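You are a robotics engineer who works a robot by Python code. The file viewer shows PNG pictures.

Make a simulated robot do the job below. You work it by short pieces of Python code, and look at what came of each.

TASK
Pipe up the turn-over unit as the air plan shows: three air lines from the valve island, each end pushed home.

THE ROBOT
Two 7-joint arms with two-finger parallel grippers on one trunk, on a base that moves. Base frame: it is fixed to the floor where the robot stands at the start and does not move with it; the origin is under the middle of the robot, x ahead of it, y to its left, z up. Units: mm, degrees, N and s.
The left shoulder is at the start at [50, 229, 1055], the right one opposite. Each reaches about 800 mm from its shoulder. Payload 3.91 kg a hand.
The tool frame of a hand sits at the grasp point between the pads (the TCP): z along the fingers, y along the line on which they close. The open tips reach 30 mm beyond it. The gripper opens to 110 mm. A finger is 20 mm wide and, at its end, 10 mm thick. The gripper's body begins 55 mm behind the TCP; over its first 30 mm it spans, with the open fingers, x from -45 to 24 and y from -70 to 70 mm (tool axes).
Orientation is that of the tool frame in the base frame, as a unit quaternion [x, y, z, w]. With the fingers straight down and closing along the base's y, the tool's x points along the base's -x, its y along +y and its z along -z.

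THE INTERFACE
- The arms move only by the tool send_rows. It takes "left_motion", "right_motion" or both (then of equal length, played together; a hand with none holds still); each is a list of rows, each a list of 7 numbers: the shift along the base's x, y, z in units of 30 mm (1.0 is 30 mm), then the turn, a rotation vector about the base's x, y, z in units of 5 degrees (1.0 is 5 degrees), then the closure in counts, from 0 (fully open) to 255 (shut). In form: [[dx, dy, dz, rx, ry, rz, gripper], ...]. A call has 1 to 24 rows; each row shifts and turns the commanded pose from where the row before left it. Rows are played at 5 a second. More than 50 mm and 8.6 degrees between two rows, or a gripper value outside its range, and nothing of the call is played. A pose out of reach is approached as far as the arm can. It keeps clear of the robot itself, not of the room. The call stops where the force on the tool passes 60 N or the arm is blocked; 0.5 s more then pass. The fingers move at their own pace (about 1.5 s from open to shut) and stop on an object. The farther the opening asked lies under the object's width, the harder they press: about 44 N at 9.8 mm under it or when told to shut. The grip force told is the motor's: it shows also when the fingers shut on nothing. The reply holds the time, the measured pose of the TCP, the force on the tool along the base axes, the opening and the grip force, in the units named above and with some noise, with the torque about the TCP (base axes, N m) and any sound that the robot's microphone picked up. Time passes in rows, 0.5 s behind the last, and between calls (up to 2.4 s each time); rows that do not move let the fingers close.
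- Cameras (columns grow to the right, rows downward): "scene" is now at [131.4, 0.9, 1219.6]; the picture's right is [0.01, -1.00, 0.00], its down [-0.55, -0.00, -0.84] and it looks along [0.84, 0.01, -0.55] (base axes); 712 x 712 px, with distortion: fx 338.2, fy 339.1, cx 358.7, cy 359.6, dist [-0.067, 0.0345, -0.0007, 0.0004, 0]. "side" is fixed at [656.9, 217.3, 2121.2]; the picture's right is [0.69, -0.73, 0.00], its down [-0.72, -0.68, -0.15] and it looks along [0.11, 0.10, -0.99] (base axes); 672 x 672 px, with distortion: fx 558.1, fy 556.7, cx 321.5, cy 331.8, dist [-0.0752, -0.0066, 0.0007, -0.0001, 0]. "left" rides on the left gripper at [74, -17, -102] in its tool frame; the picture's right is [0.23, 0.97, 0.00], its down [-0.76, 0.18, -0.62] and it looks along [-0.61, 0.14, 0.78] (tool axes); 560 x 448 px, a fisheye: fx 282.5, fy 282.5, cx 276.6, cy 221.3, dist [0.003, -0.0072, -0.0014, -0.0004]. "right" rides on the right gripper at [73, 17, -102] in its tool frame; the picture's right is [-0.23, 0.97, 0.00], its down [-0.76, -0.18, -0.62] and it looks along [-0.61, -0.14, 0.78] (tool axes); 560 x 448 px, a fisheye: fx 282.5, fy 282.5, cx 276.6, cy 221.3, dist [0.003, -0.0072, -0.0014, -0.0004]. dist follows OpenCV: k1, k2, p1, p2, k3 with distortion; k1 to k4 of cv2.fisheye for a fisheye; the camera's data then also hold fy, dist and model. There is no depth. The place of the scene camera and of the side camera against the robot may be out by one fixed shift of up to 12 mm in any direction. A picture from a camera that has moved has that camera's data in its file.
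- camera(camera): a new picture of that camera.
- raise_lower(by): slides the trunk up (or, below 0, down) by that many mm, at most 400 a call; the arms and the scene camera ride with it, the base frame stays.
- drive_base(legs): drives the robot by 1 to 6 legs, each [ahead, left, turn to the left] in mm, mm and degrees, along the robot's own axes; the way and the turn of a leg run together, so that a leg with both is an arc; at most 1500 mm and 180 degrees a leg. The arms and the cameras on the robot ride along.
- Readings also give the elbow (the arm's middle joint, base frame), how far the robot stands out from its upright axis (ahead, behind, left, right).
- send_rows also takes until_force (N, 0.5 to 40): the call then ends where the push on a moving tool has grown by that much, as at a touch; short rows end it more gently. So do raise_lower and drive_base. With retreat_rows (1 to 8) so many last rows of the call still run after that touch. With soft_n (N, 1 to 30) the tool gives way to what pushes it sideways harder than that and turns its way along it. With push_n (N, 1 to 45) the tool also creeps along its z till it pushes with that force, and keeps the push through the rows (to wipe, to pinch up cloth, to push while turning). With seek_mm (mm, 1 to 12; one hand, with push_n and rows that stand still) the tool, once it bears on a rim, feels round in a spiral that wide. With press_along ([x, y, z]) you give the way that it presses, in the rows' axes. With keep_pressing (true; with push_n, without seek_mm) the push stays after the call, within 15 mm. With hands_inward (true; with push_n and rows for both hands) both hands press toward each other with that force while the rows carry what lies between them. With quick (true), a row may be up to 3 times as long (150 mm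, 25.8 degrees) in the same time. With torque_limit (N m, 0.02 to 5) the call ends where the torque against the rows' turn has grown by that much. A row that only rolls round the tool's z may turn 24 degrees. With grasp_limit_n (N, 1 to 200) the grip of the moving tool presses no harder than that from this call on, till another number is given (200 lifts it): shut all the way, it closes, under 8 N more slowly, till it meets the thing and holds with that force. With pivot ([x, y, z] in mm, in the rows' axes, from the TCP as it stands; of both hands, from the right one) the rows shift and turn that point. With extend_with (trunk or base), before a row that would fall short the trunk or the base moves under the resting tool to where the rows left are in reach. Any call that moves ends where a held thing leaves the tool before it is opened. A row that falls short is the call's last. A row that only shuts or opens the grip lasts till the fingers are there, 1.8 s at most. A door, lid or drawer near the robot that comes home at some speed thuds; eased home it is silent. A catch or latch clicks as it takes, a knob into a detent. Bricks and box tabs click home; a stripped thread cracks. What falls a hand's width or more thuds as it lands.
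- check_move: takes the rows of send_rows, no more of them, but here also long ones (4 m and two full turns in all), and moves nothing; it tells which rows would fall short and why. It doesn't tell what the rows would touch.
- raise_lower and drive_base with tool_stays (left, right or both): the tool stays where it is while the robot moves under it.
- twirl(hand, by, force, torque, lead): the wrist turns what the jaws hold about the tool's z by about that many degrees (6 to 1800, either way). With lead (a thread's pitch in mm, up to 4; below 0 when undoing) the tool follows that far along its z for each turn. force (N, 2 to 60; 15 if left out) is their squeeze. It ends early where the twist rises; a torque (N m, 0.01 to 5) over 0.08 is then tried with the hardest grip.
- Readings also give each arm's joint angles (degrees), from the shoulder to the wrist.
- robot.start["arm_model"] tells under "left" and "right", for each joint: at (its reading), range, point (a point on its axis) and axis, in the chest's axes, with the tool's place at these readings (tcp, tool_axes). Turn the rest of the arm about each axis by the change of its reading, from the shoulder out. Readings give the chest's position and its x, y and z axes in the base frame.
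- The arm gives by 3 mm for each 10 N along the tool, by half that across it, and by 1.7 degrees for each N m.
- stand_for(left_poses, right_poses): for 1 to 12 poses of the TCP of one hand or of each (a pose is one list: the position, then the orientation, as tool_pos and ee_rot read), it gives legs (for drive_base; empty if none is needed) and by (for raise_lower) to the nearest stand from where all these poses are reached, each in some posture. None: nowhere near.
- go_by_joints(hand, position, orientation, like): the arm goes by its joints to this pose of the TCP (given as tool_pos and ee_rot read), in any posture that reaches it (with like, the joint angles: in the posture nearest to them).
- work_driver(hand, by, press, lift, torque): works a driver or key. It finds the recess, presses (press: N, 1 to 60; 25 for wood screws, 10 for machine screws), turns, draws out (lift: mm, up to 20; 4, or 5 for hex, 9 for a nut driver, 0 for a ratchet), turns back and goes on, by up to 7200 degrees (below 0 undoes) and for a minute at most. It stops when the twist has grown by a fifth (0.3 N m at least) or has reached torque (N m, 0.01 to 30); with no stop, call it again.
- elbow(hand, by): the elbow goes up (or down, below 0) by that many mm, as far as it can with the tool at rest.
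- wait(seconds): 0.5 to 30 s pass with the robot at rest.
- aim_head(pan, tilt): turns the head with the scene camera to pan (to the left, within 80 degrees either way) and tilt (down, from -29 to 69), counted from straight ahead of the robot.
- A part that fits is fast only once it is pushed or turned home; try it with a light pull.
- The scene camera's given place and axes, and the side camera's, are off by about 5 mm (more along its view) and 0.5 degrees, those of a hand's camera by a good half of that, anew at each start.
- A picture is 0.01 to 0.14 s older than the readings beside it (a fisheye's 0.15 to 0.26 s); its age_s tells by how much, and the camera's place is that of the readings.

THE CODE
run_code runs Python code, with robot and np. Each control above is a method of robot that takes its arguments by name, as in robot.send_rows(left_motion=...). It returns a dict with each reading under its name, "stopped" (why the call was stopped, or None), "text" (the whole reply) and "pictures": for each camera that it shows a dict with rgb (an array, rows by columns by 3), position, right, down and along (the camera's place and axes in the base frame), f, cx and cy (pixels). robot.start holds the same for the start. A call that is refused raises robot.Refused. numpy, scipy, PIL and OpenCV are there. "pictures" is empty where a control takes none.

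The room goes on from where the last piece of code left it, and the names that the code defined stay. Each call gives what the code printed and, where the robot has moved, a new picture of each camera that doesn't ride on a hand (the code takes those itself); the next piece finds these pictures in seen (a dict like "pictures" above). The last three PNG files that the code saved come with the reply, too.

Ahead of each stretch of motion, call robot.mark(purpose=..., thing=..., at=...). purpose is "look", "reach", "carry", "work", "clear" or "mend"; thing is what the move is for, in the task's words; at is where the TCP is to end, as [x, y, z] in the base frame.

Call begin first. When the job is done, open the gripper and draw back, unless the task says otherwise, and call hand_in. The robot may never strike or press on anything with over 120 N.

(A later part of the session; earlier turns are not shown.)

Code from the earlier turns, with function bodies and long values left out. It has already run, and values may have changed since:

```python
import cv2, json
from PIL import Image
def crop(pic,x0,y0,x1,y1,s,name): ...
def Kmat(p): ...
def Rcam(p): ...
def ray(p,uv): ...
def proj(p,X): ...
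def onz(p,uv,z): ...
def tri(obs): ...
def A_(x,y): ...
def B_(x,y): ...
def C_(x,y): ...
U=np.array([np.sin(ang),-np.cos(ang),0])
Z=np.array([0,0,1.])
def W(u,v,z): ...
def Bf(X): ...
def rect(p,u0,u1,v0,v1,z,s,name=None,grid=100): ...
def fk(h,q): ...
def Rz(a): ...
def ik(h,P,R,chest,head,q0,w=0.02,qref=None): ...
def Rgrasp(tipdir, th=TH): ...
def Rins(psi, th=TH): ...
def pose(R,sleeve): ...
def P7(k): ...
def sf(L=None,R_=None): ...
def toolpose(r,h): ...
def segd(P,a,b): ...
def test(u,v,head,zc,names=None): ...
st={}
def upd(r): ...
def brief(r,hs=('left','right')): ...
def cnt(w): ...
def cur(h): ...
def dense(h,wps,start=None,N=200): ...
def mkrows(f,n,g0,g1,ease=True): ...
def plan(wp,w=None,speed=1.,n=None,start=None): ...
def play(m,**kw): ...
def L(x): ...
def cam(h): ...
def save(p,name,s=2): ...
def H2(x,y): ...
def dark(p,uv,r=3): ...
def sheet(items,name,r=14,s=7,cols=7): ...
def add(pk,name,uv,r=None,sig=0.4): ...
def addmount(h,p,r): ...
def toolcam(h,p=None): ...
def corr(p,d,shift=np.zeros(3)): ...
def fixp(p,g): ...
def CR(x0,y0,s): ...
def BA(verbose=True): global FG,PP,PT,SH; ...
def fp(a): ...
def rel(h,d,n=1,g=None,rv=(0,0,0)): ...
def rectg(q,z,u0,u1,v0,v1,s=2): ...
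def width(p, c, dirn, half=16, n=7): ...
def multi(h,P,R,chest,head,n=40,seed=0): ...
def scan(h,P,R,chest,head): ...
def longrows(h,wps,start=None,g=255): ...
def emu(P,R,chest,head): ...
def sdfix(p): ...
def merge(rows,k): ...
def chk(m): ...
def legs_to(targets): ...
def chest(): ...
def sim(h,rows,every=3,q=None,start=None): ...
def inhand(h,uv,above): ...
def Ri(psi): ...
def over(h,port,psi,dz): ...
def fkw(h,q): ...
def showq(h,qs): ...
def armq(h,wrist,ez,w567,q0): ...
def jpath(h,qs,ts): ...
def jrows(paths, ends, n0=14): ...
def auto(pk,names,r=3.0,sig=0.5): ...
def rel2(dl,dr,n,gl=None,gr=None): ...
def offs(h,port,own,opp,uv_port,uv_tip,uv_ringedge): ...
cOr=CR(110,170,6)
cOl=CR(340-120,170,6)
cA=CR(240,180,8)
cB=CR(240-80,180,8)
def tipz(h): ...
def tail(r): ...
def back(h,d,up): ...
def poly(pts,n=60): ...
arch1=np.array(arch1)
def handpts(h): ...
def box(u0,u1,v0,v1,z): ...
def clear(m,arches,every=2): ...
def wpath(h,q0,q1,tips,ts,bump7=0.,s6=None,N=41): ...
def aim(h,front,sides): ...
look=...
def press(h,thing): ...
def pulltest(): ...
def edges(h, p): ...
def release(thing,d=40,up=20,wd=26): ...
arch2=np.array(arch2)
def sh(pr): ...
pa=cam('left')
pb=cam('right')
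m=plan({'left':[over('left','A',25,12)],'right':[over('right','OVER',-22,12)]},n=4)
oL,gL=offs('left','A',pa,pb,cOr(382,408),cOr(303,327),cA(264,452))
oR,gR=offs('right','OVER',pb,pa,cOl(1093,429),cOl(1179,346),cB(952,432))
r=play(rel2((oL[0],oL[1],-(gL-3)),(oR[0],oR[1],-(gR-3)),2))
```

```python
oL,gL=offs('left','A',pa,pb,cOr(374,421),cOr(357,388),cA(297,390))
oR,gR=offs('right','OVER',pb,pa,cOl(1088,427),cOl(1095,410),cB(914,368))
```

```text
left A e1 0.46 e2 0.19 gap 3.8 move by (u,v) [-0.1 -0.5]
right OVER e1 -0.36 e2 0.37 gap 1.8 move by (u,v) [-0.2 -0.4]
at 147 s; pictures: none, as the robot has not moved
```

```python
r=press('left','third air line, end into valve A')
if not r['stopped'] and tipz('left')[2]<898:
    r=press('right','third air line, end into port OVER')
look('l3c','A','OVER');print(edges('left',pa),edges('right',pb))
```

```text
t 149.4 stopped None
  left uvz [-247.   760.6  921.2] F [-4.6 -5.4 18.5] w 10.3 gf 44.3 q [ 32.  63. -84. 120. 108.  45. 123.] elb [-564.  466. 1065.]
, tilt: [0.1, 48.0]
heard: snap
stops so far: 1
[-236.4  783.9  893.9]
t 151.4 stopped None
  right uvz [ 19.5 758.2 922.9] F [ 3.6 -4.2 18. ] w 10.5 gf 43.9 q [ 38.  48. -93. 121. -59. -62. -74.] elb [ 375.  539. 1016.]
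, tilt: [0.1, 48.0]
heard: snap
stops so far: 1
[ 10.  782.  894.5]
(np.int64(230), np.int64(285), np.int64(55)) (np.int64(233), np.int64(282), np.int64(49))
at 151 s; pictures: scene, side, b.png, a.png
```

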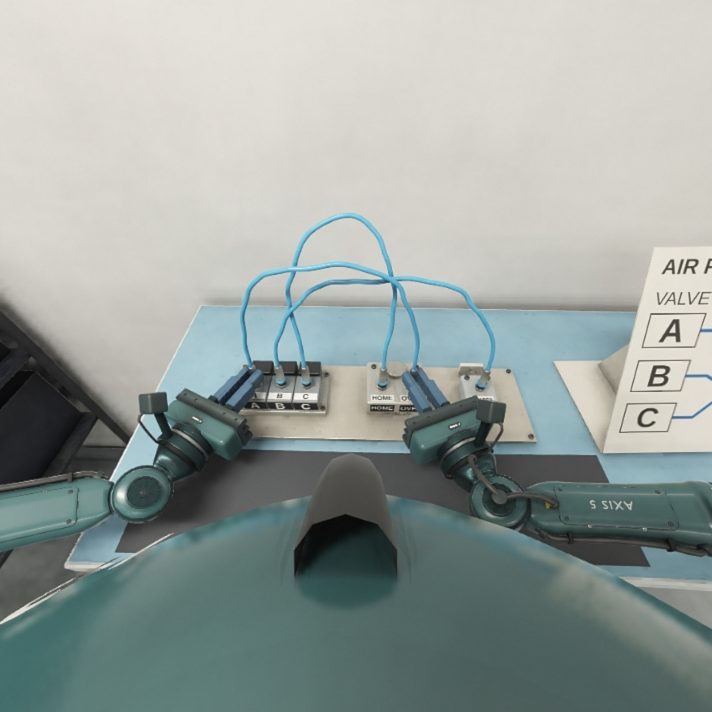

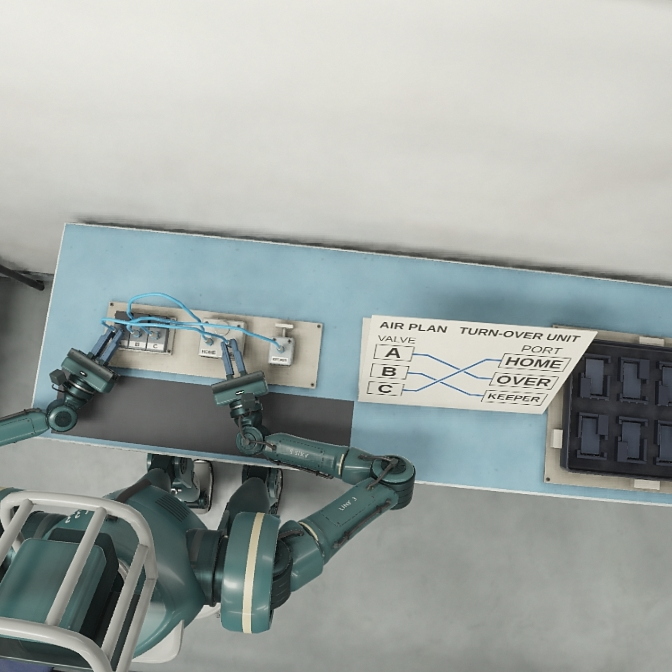

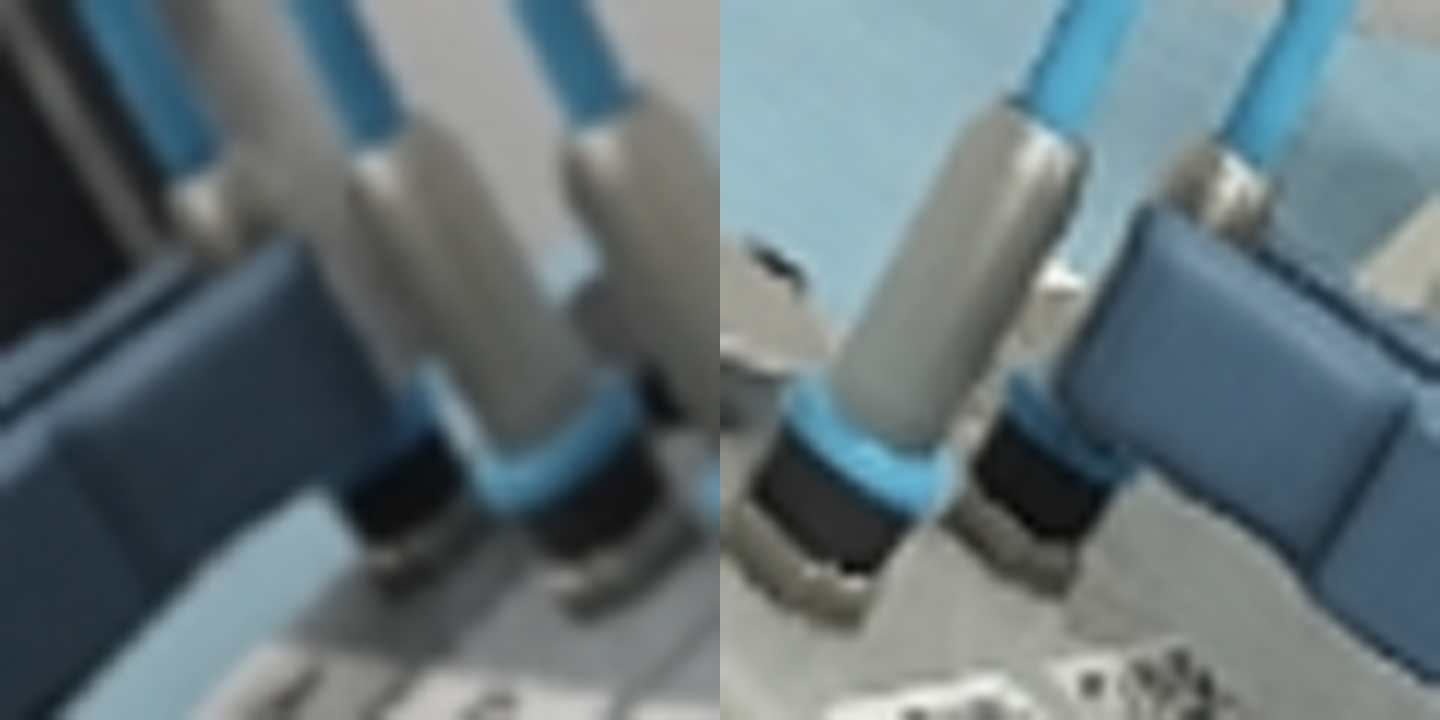

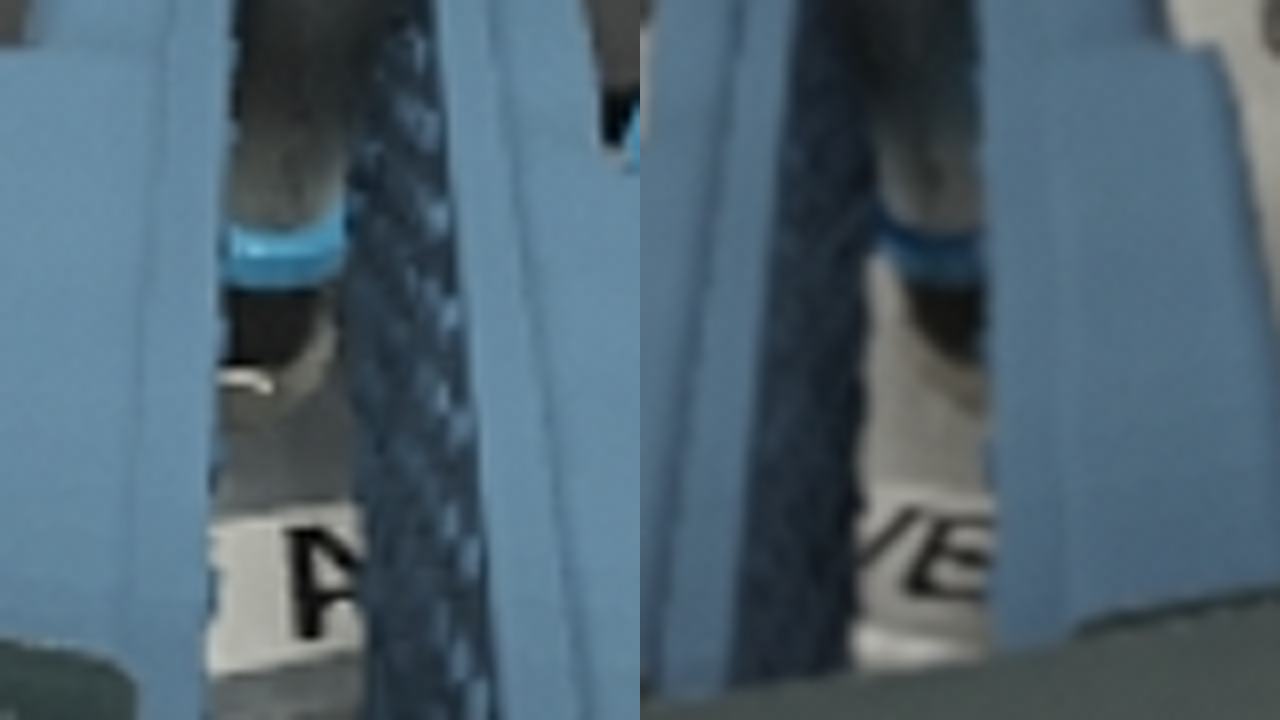

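```python
brief(st)
robot.mark(purpose='work',thing='third air line, light pull on both ends',at=L(cur('left')[0]+Z*1))
fl,fr=Bf(st['left_force']),Bf(st['right_force']);z0=[tipz(h)[2] for h in('left','right')]
m=rel2((-.7,-.5,(fl[2]+5)*.54),(.7,-.5,(fr[2]+5)*.54),5);m={a:b+rel(a.split('_')[0],[0,0,0],2) for a,b in m.items()}
r=play(m);brief(r);print(r['text'].split('head pan')[1]);print('rise',[round(tipz(h)[2]-z,1) for h,z in zip(('left','right'),z0)])
look('l3d','A','OVER');print(edges('left',pa),edges('right',pb))
```

```text
t 151.4 stopped None
  left uvz [-247.   760.6  921.2] F [-4.4 -2.8 17.3] w 10.3 gf 44.2 q [ 32.  63. -84. 120. 108.  45. 123.] elb [-565.  467. 1062.]
  right uvz [ 19.5 758.2 922.9] F [ 3.6 -4.2 18. ] w 10.5 gf 43.9 q [ 38.  48. -93. 121. -59. -62. -74.] elb [ 375.  539. 1016.]
t 152.9 stopped None
  left uvz [-246.2  761.9  923.3] F [ 0.4  2.1 -7.3] w 10.3 gf 44.0 q [ 33.  64. -84. 122. 112.  44. 121.] elb [-569.  466. 1067.]
  right uvz [ 21.8 760.  924.8] F [ 1.4 -2.6 -3.5] w 10.5 gf 43.8 q [ 39.  48. -93. 123. -56. -61. -76.] elb [ 377.  541. 1024.]
, tilt: [0.1, 48.0]
stops so far: 1
rise [np.float64(1.3), np.float64(1.1)]
(np.int64(231), np.int64(290), np.int64(59)) (np.int64(234), np.int64(286), np.int64(52))
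at 153 s; pictures: scene, side, b.png, a.png
```

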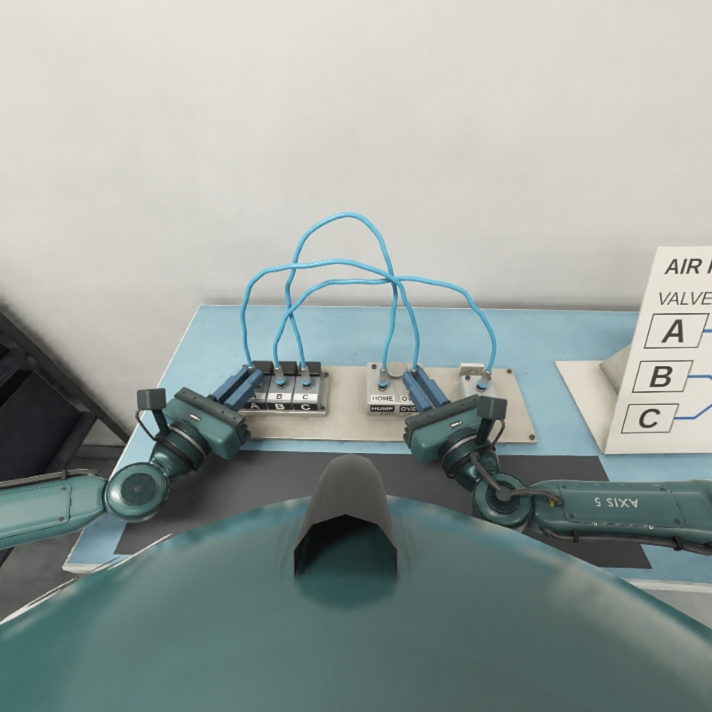

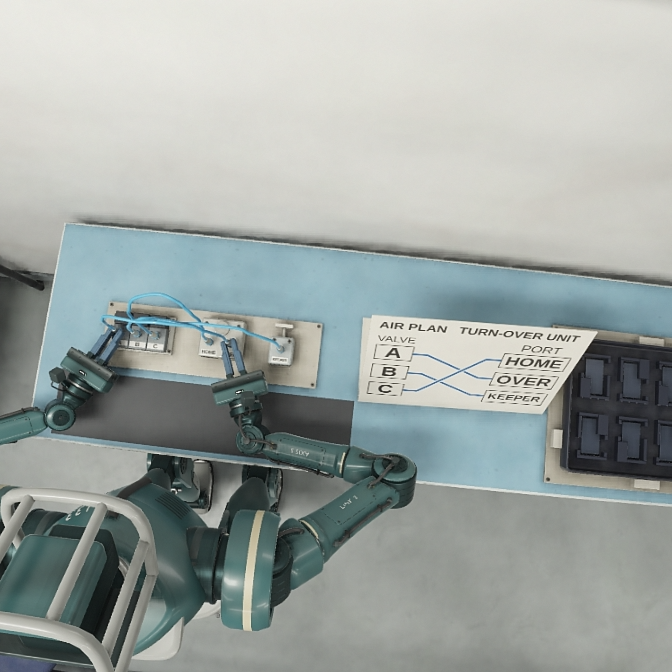

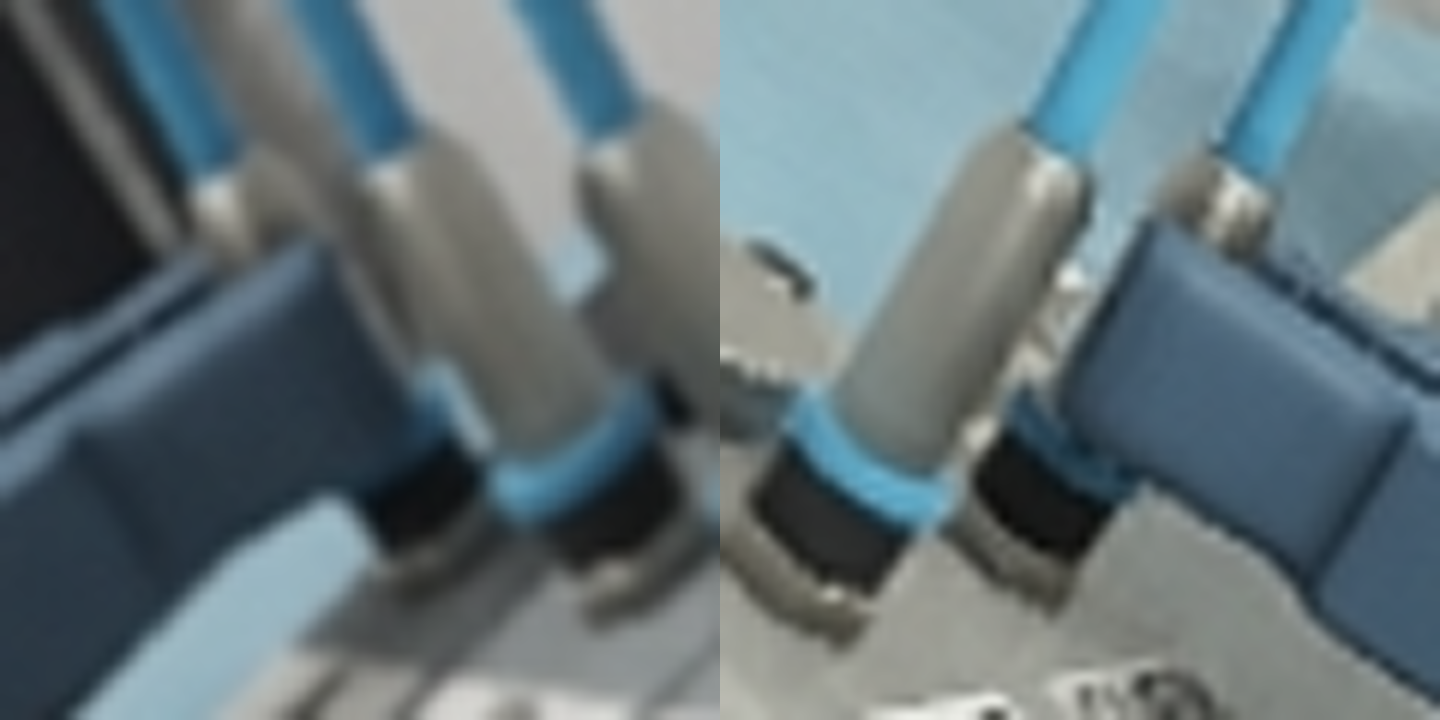

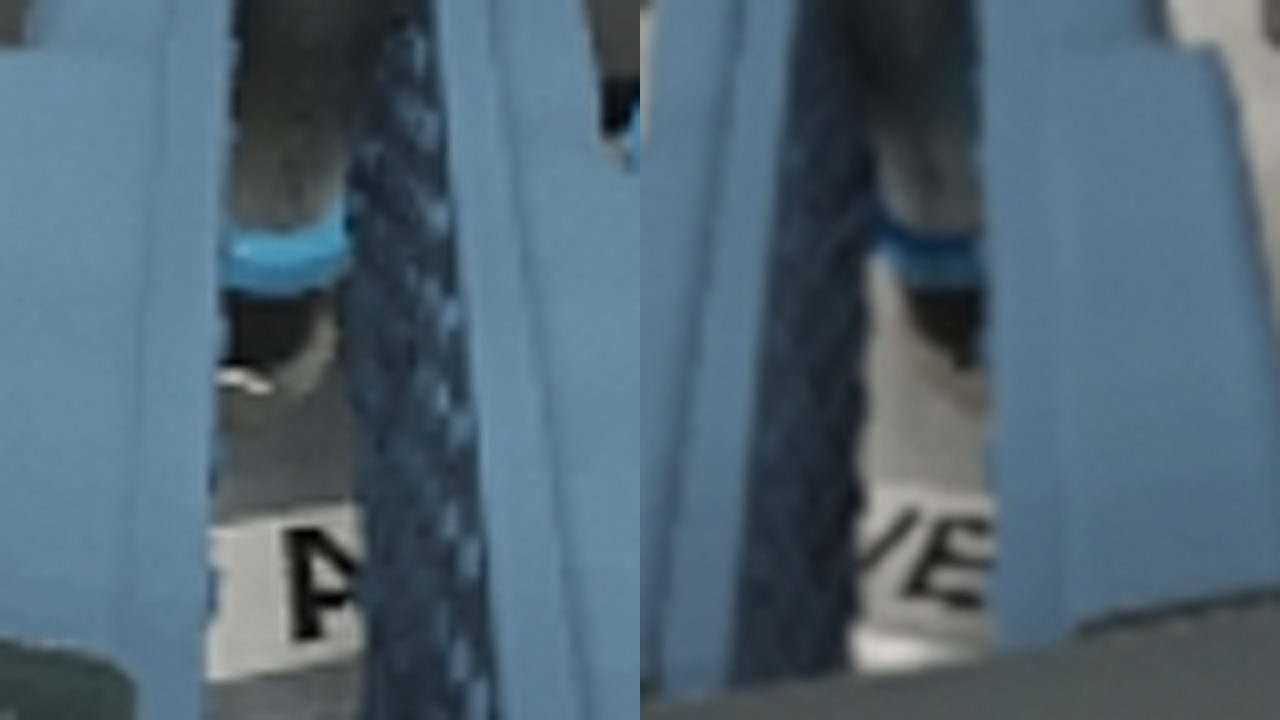

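```python
z0=[tipz(h)[2] for h in('left','right')]
m=rel2((0,0,-4.5),(0,-.2,1.6),2);m={a:b+rel(a.split('_')[0],[0,0,0],2) for a,b in m.items()}
r=play(m);brief(r);print(r['text'].split('head pan')[1]);print('rise',[round(tipz(h)[2]-z,1) for h,z in zip(('left','right'),z0)])
look('l3e','A','OVER');print(edges('left',pa),edges('right',pb))
```

```text
t 153.8 stopped None
  left uvz [-246.2  761.5  923. ] F [0.1 1.1 3.2] w 10.3 gf 43.9 q [ 32.  64. -84. 121. 110.  44. 122.] elb [-565.  464. 1063.]
  right uvz [ 21.8 760.  924.8] F [-1.1 -3.4 -4.8] w 10.5 gf 44.3 q [ 39.  48. -93. 122. -56. -61. -76.] elb [ 380.  537. 1022.]
, tilt: [0.1, 48.0]
stops so far: 1
rise [np.float64(-0.0), np.float64(0.0)]
(np.int64(231), np.int64(290), np.int64(59)) (np.int64(234), np.int64(287), np.int64(53))
at 154 s; pictures: scene, side, b.png, a.png
```

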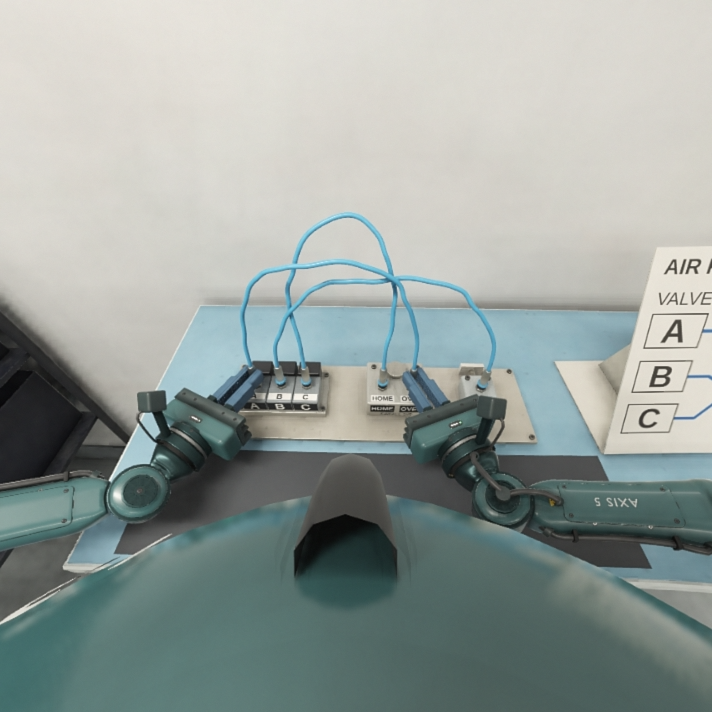

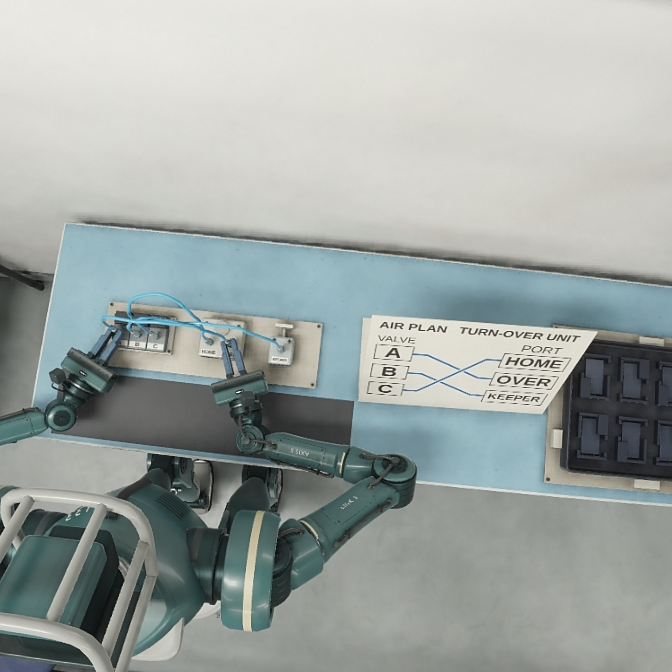

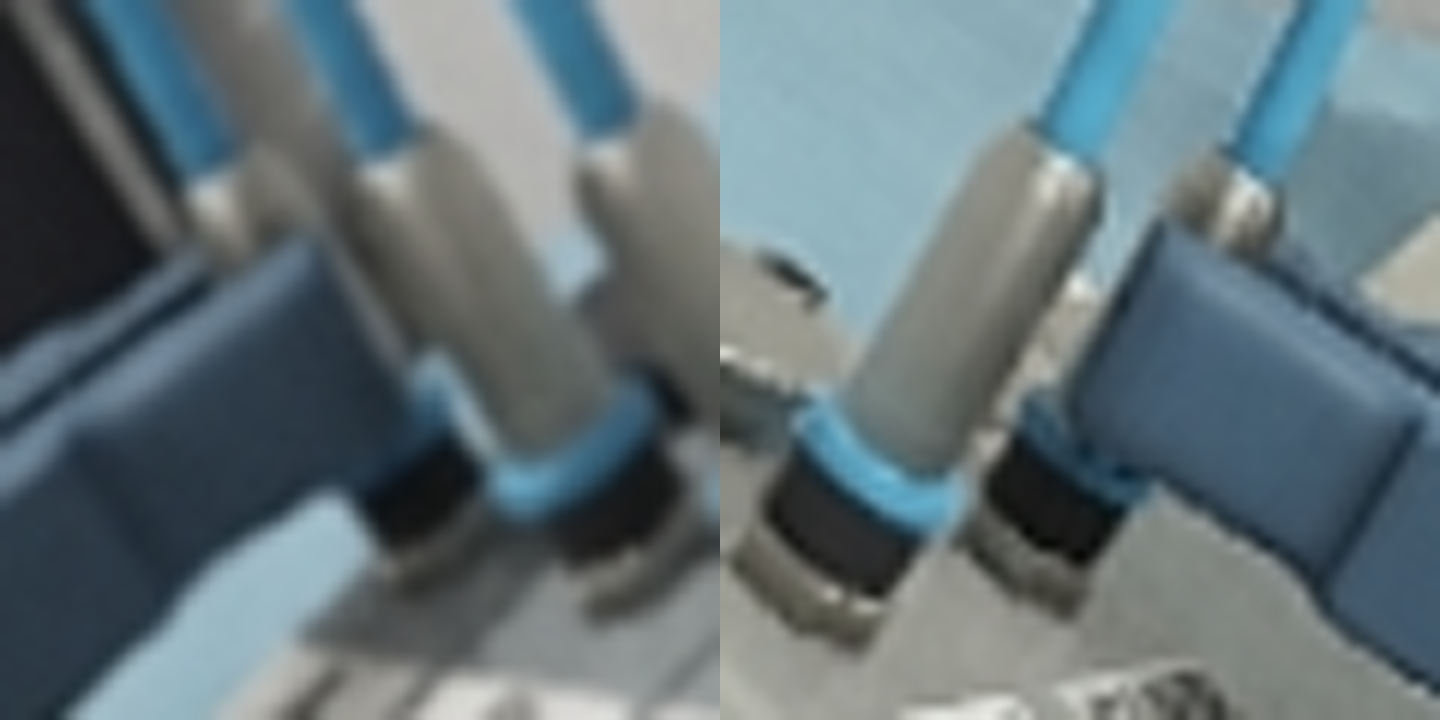

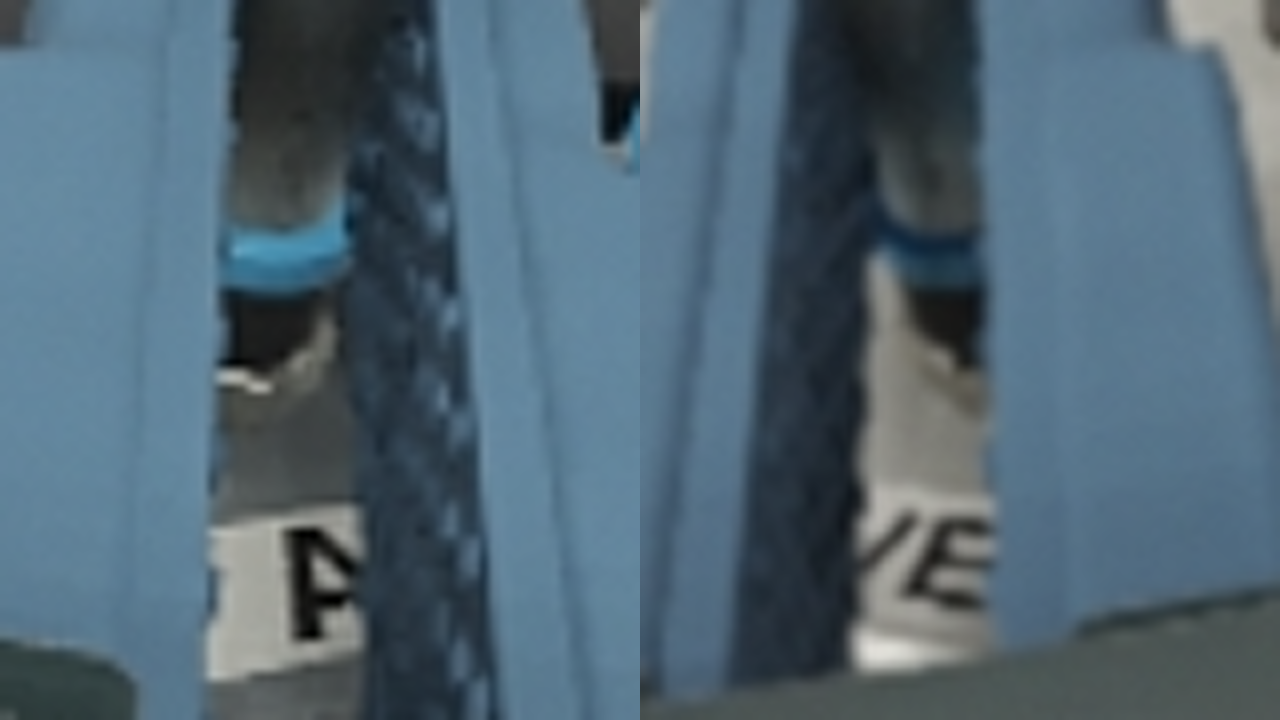

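```python
def ret(h,d,out,up):
    s=-1 if h=='left' else 1
    T,R=back(h,d,up);return T+U*s*out,R
for d,out,up in[(110,50,30),(120,80,30),(100,60,20),(130,60,20)]:
    m=plan({h:[back(h,14,4),back(h,45,15),ret(h,d,out,up)] for h in('left','right')},{'left':cnt(26),'right':cnt(26)})
    print(d,out,up);chk(m)
m=plan({h:[back(h,14,4),back(h,45,15),ret(h,120,80,30)] for h in('left','right')},{'left':cnt(26),'right':cnt(26)})
clear(m,[arch1,arch2],1)
print(np.array(m['left_motion']).round(2))
```

```text
110 50 30
6 rows: every row is in reach
120 80 30
7 rows: every row is in reach
100 60 20
6 rows: every row is in reach
130 60 20
7 rows: every row is in reach
 0 | l tip [-241.  773.  899.] arch  31 plan 515 unit  17 low 885 | r tip [ 17. 771. 900.] arch  37 plan 176 unit  22 low 887 | hands 189 span 278
 1 | l tip [-251.  750.  910.] arch  49 plan 525 unit  32 low 895 | r tip [ 25. 747. 911.] arch  52 plan 175 unit  34 low 898 | hands 206 span 295
 2 | l tip [-270.  726.  918.] arch  79 plan 545 unit  50 low 903 | r tip [ 46. 728. 919.] arch  62 plan 163 unit  49 low 906 | hands 247 span 336
 3 | l tip [-294.  706.  924.] arch 111 plan 570 unit  69 low 909 | r tip [ 71. 710. 925.] arch  58 plan 148 unit  54 low 913 | hands 296 span 385
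 4 | l tip [-323.  689.  929.] arch 143 plan 601 unit  93 low 914 | r tip [ 99. 692. 930.] arch  69 plan 134 unit  67 low 918 | hands 353 span 442
 5 | l tip [-351.  679.  931.] arch 170 plan 629 unit 115 low 916 | r tip [124. 679. 932.] arch  87 plan 124 unit  78 low 920 | hands 405 span 494
 6 | l tip [-367.  676.  931.] arch 185 plan 645 unit 127 low 916 | r tip [137. 672. 933.] arch  98 plan 121 unit  85 low 920 | hands 434 span 523
[[ -0.4  -0.1   0.1   0.    0.    0.  194.7]
 [ -0.8  -0.2   0.3   0.    0.    0.  194.7]
 [ -1.    0.    0.3   0.    0.    0.  194.7]
 [ -1.    0.2   0.2   0.    0.    0.  194.7]
 [ -1.    0.4   0.1   0.    0.    0.  194.7]
 [ -0.8   0.5   0.1   0.    0.    0.  194.7]
 [ -0.4   0.3   0.    0.    0.    0.  194.7]]
at 154 s; pictures: scene, side
```

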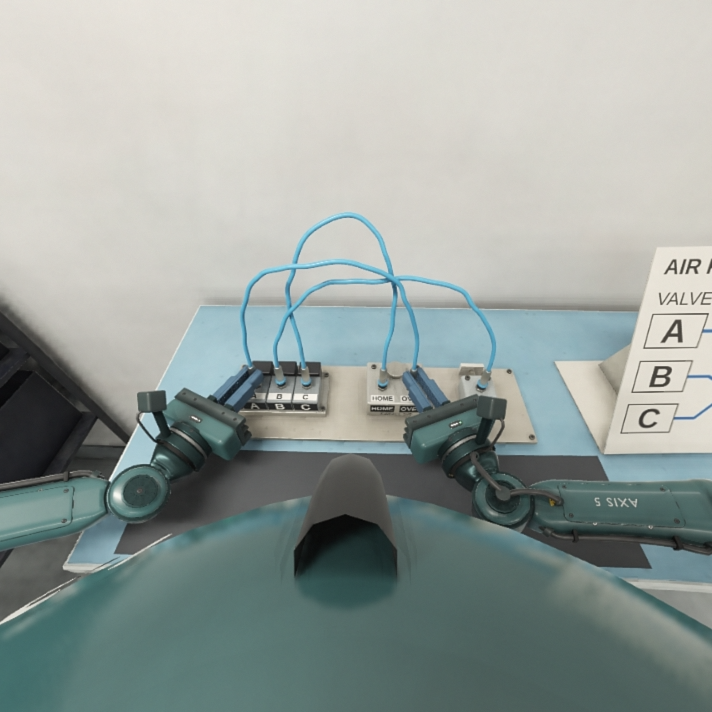

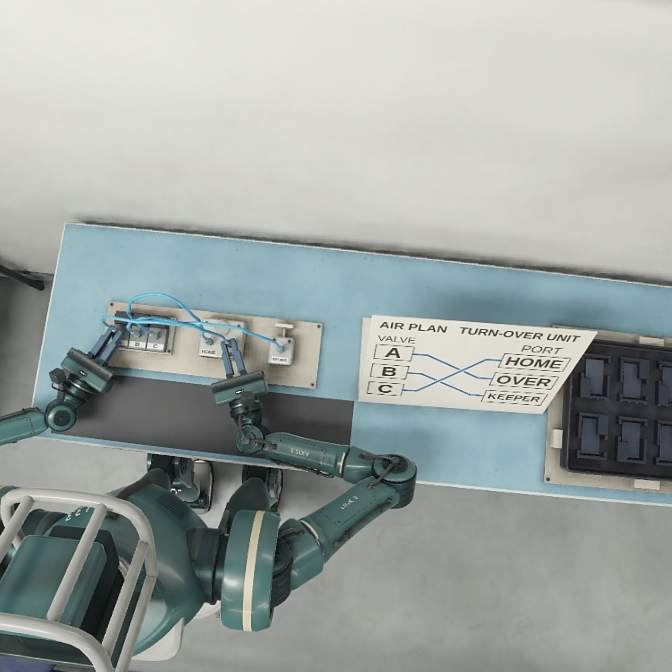

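```python
robot.mark(purpose='clear',thing='third air line',at=L(ret('left',130,60,25)[0]))
g=cnt(26)
m=plan({h:[back(h,14,4),back(h,45,15),ret(h,130,60,25)] for h in('left','right')},{'left':g,'right':g})
for a in m:
    for i in range(3,len(m[a])): m[a][i][6]=0
un=rel2((0,0,.8),(0,-.3,-2.4),1)
m={a:un[a]+rel(a.split('_')[0],[0,0,0],1,g)+b+rel(a.split('_')[0],[0,0,0],1,0) for a,b in m.items()}
r=play(m);brief(r);print(r['text'].split('head pan')[1])
pa=cam('left');pb=cam('right')
Image.fromarray(np.hstack([cv2.resize(p['rgb'],None,fx=1.6,fy=1.6,interpolation=cv2.INTER_CUBIC) for p in(pa,pb)])).save('a.png')
```

```text
t 156.5 stopped None
  left uvz [-363.7  643.7  952.4] F [ 0.4  0.2 -0.2] w 109.9 gf 0.1 q [ 20.  94. -89. 131.  81.  55. 150.] elb [-607.  377. 1200.]
  right uvz [130.2 639.7 955.9] F [ 0.4 -0.1 -0.5] w 109.8 gf 0.0 q [  26.   77. -100.  141.  -81.  -65.  -62.] elb [ 459.  437. 1120.]
, tilt: [0.1, 48.0]
stops so far: 1
at 156 s; pictures: scene, side, a.png
```

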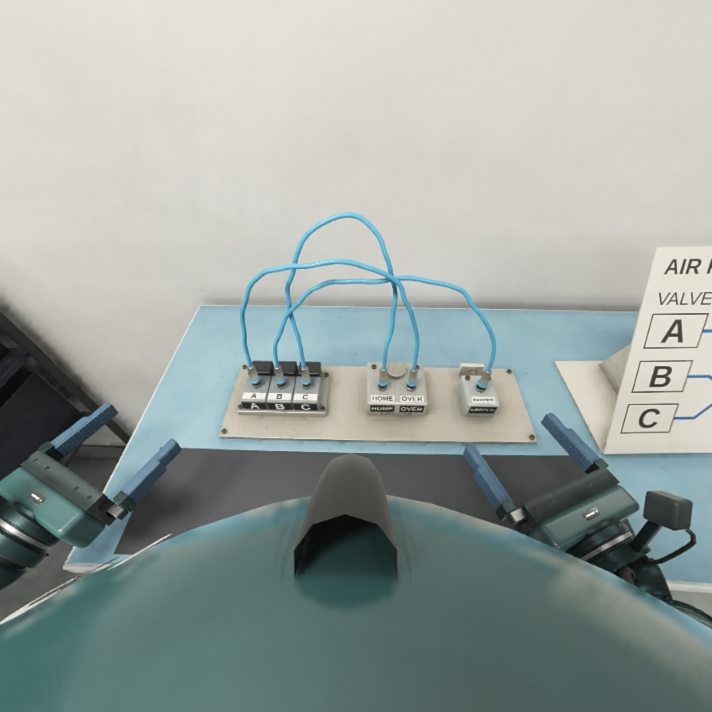

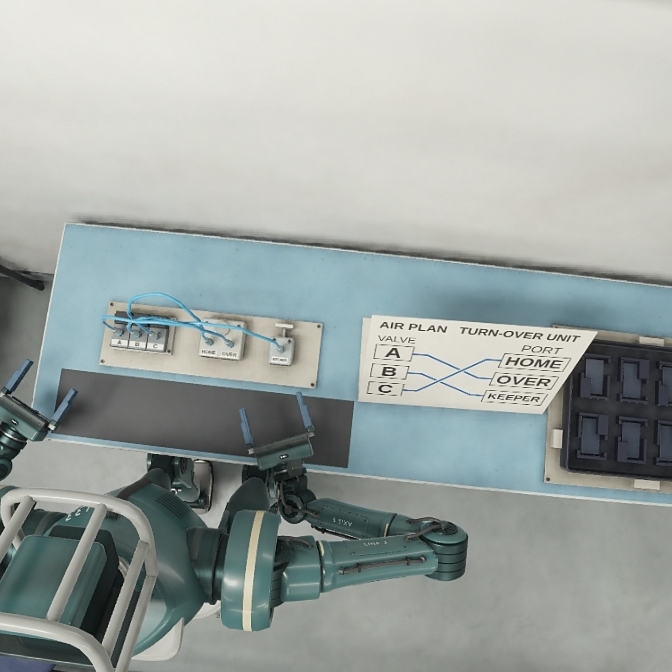

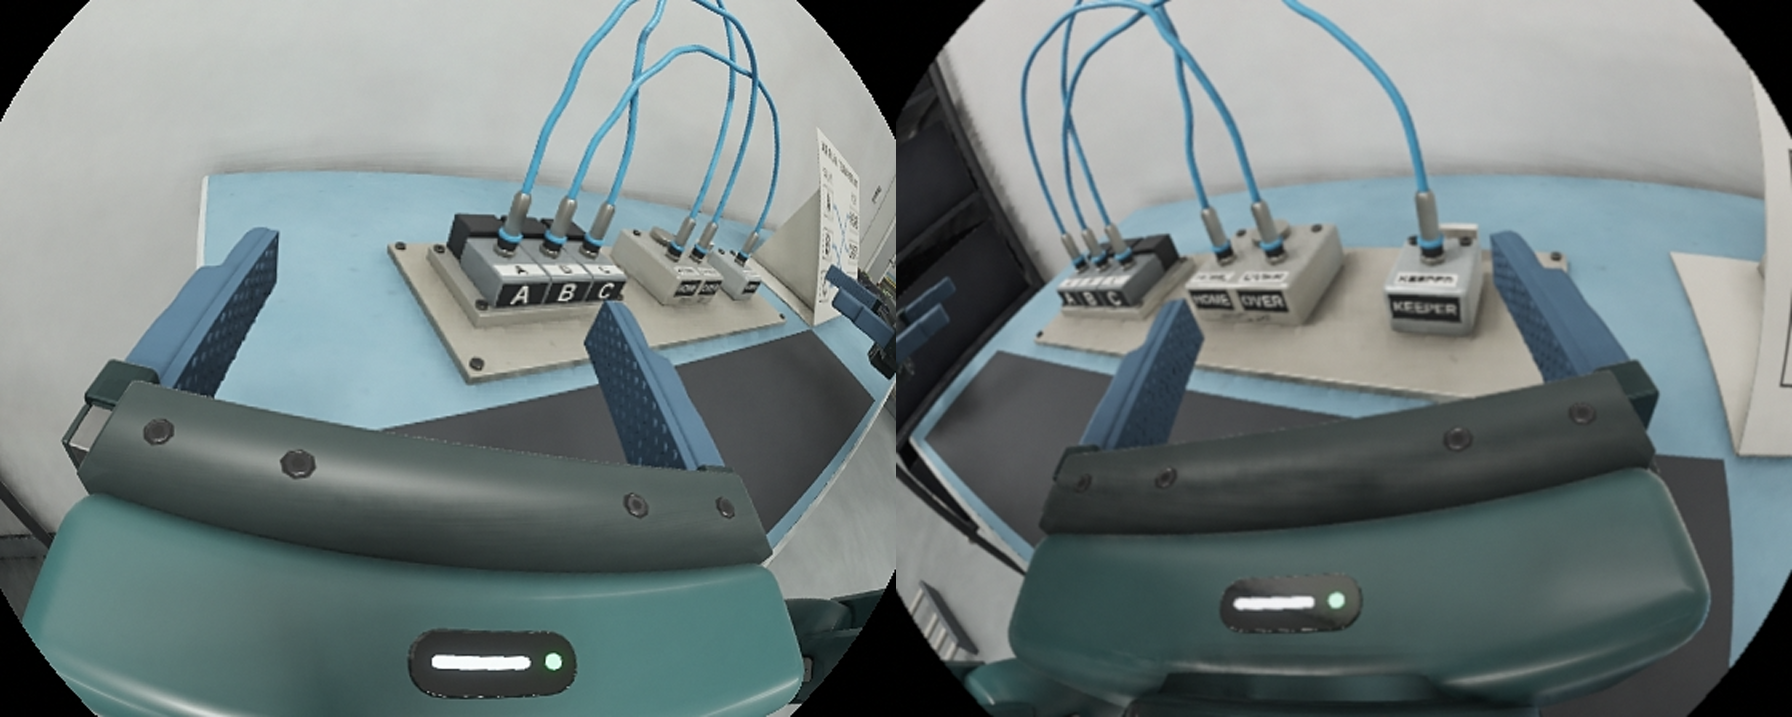

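```python
pa=cam('left');pb=cam('right')
def cr(p,b,s): return cv2.resize(p['rgb'][b[1]:b[3],b[0]:b[2]],None,fx=s,fy=s,interpolation=cv2.INTER_CUBIC)
A=cr(pa,(295,105,490,185),8);B=cr(pb,(165,105,360,185),8)
Image.fromarray(np.vstack([A,B])).save('a.png')
sc=seen['scene'];sd=seen['side']
Image.fromarray(cr(sc,(215,200,545,450),4)).save('b.png')
Image.fromarray(cr(sd,(350,305,610,425),5)).save('c.png')
```

```text
at 156 s; pictures: a.png, b.png, c.png
```

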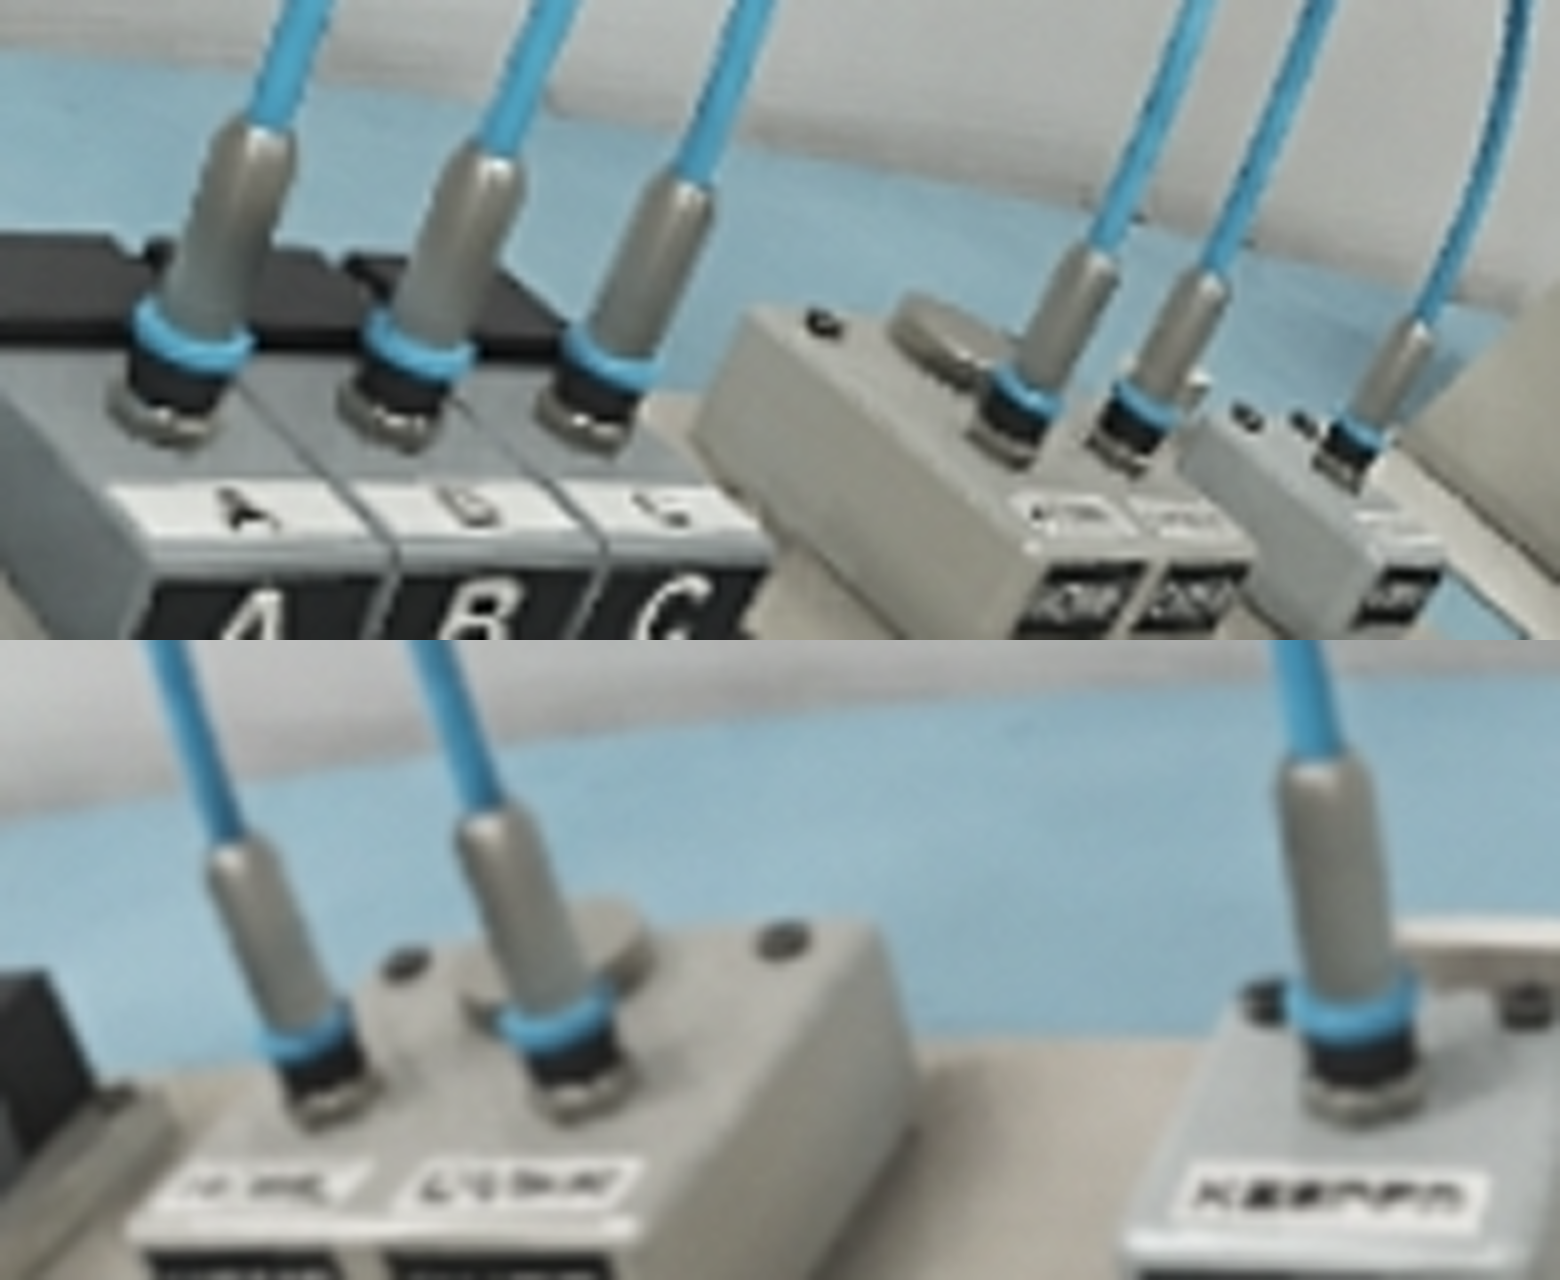

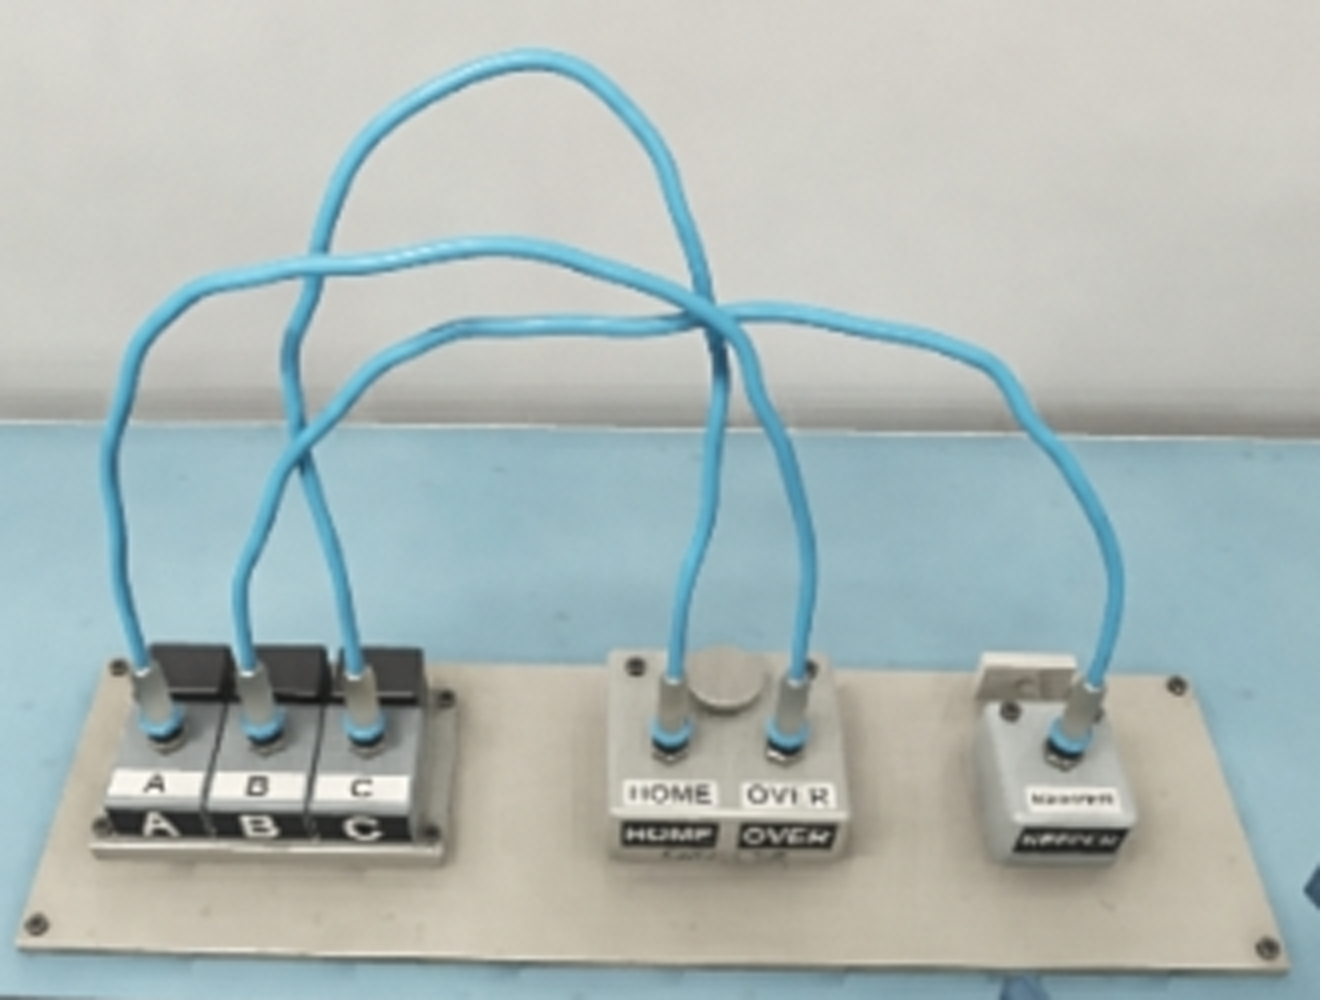

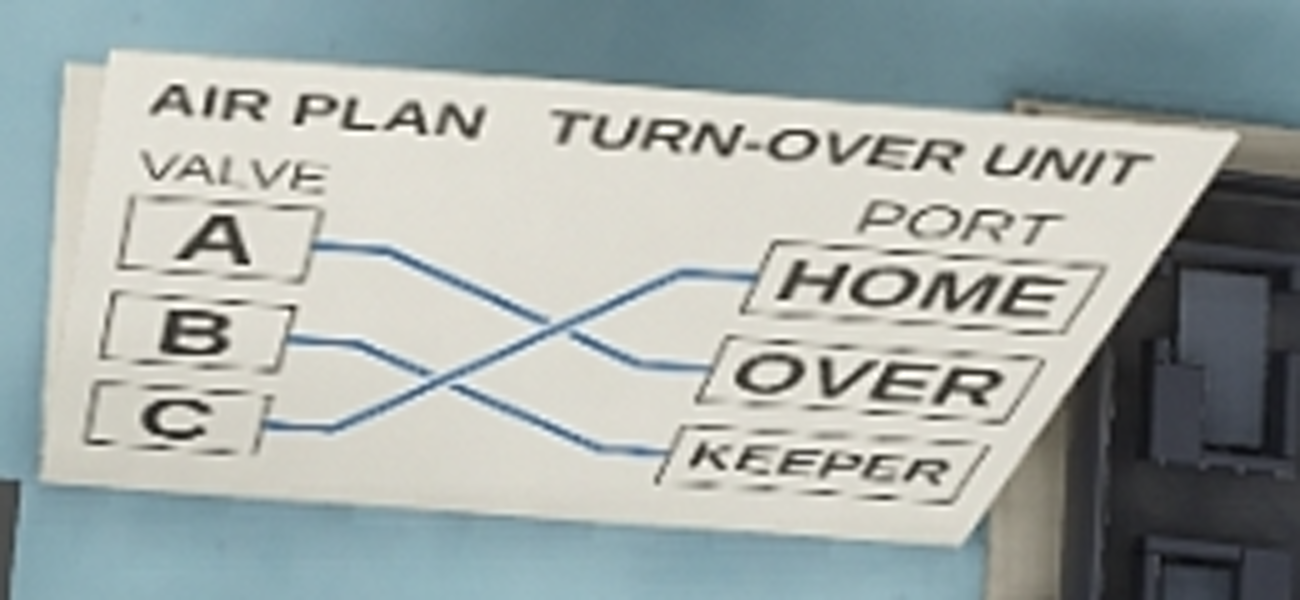

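Request:
hand_in()

```text
Handed in.
```

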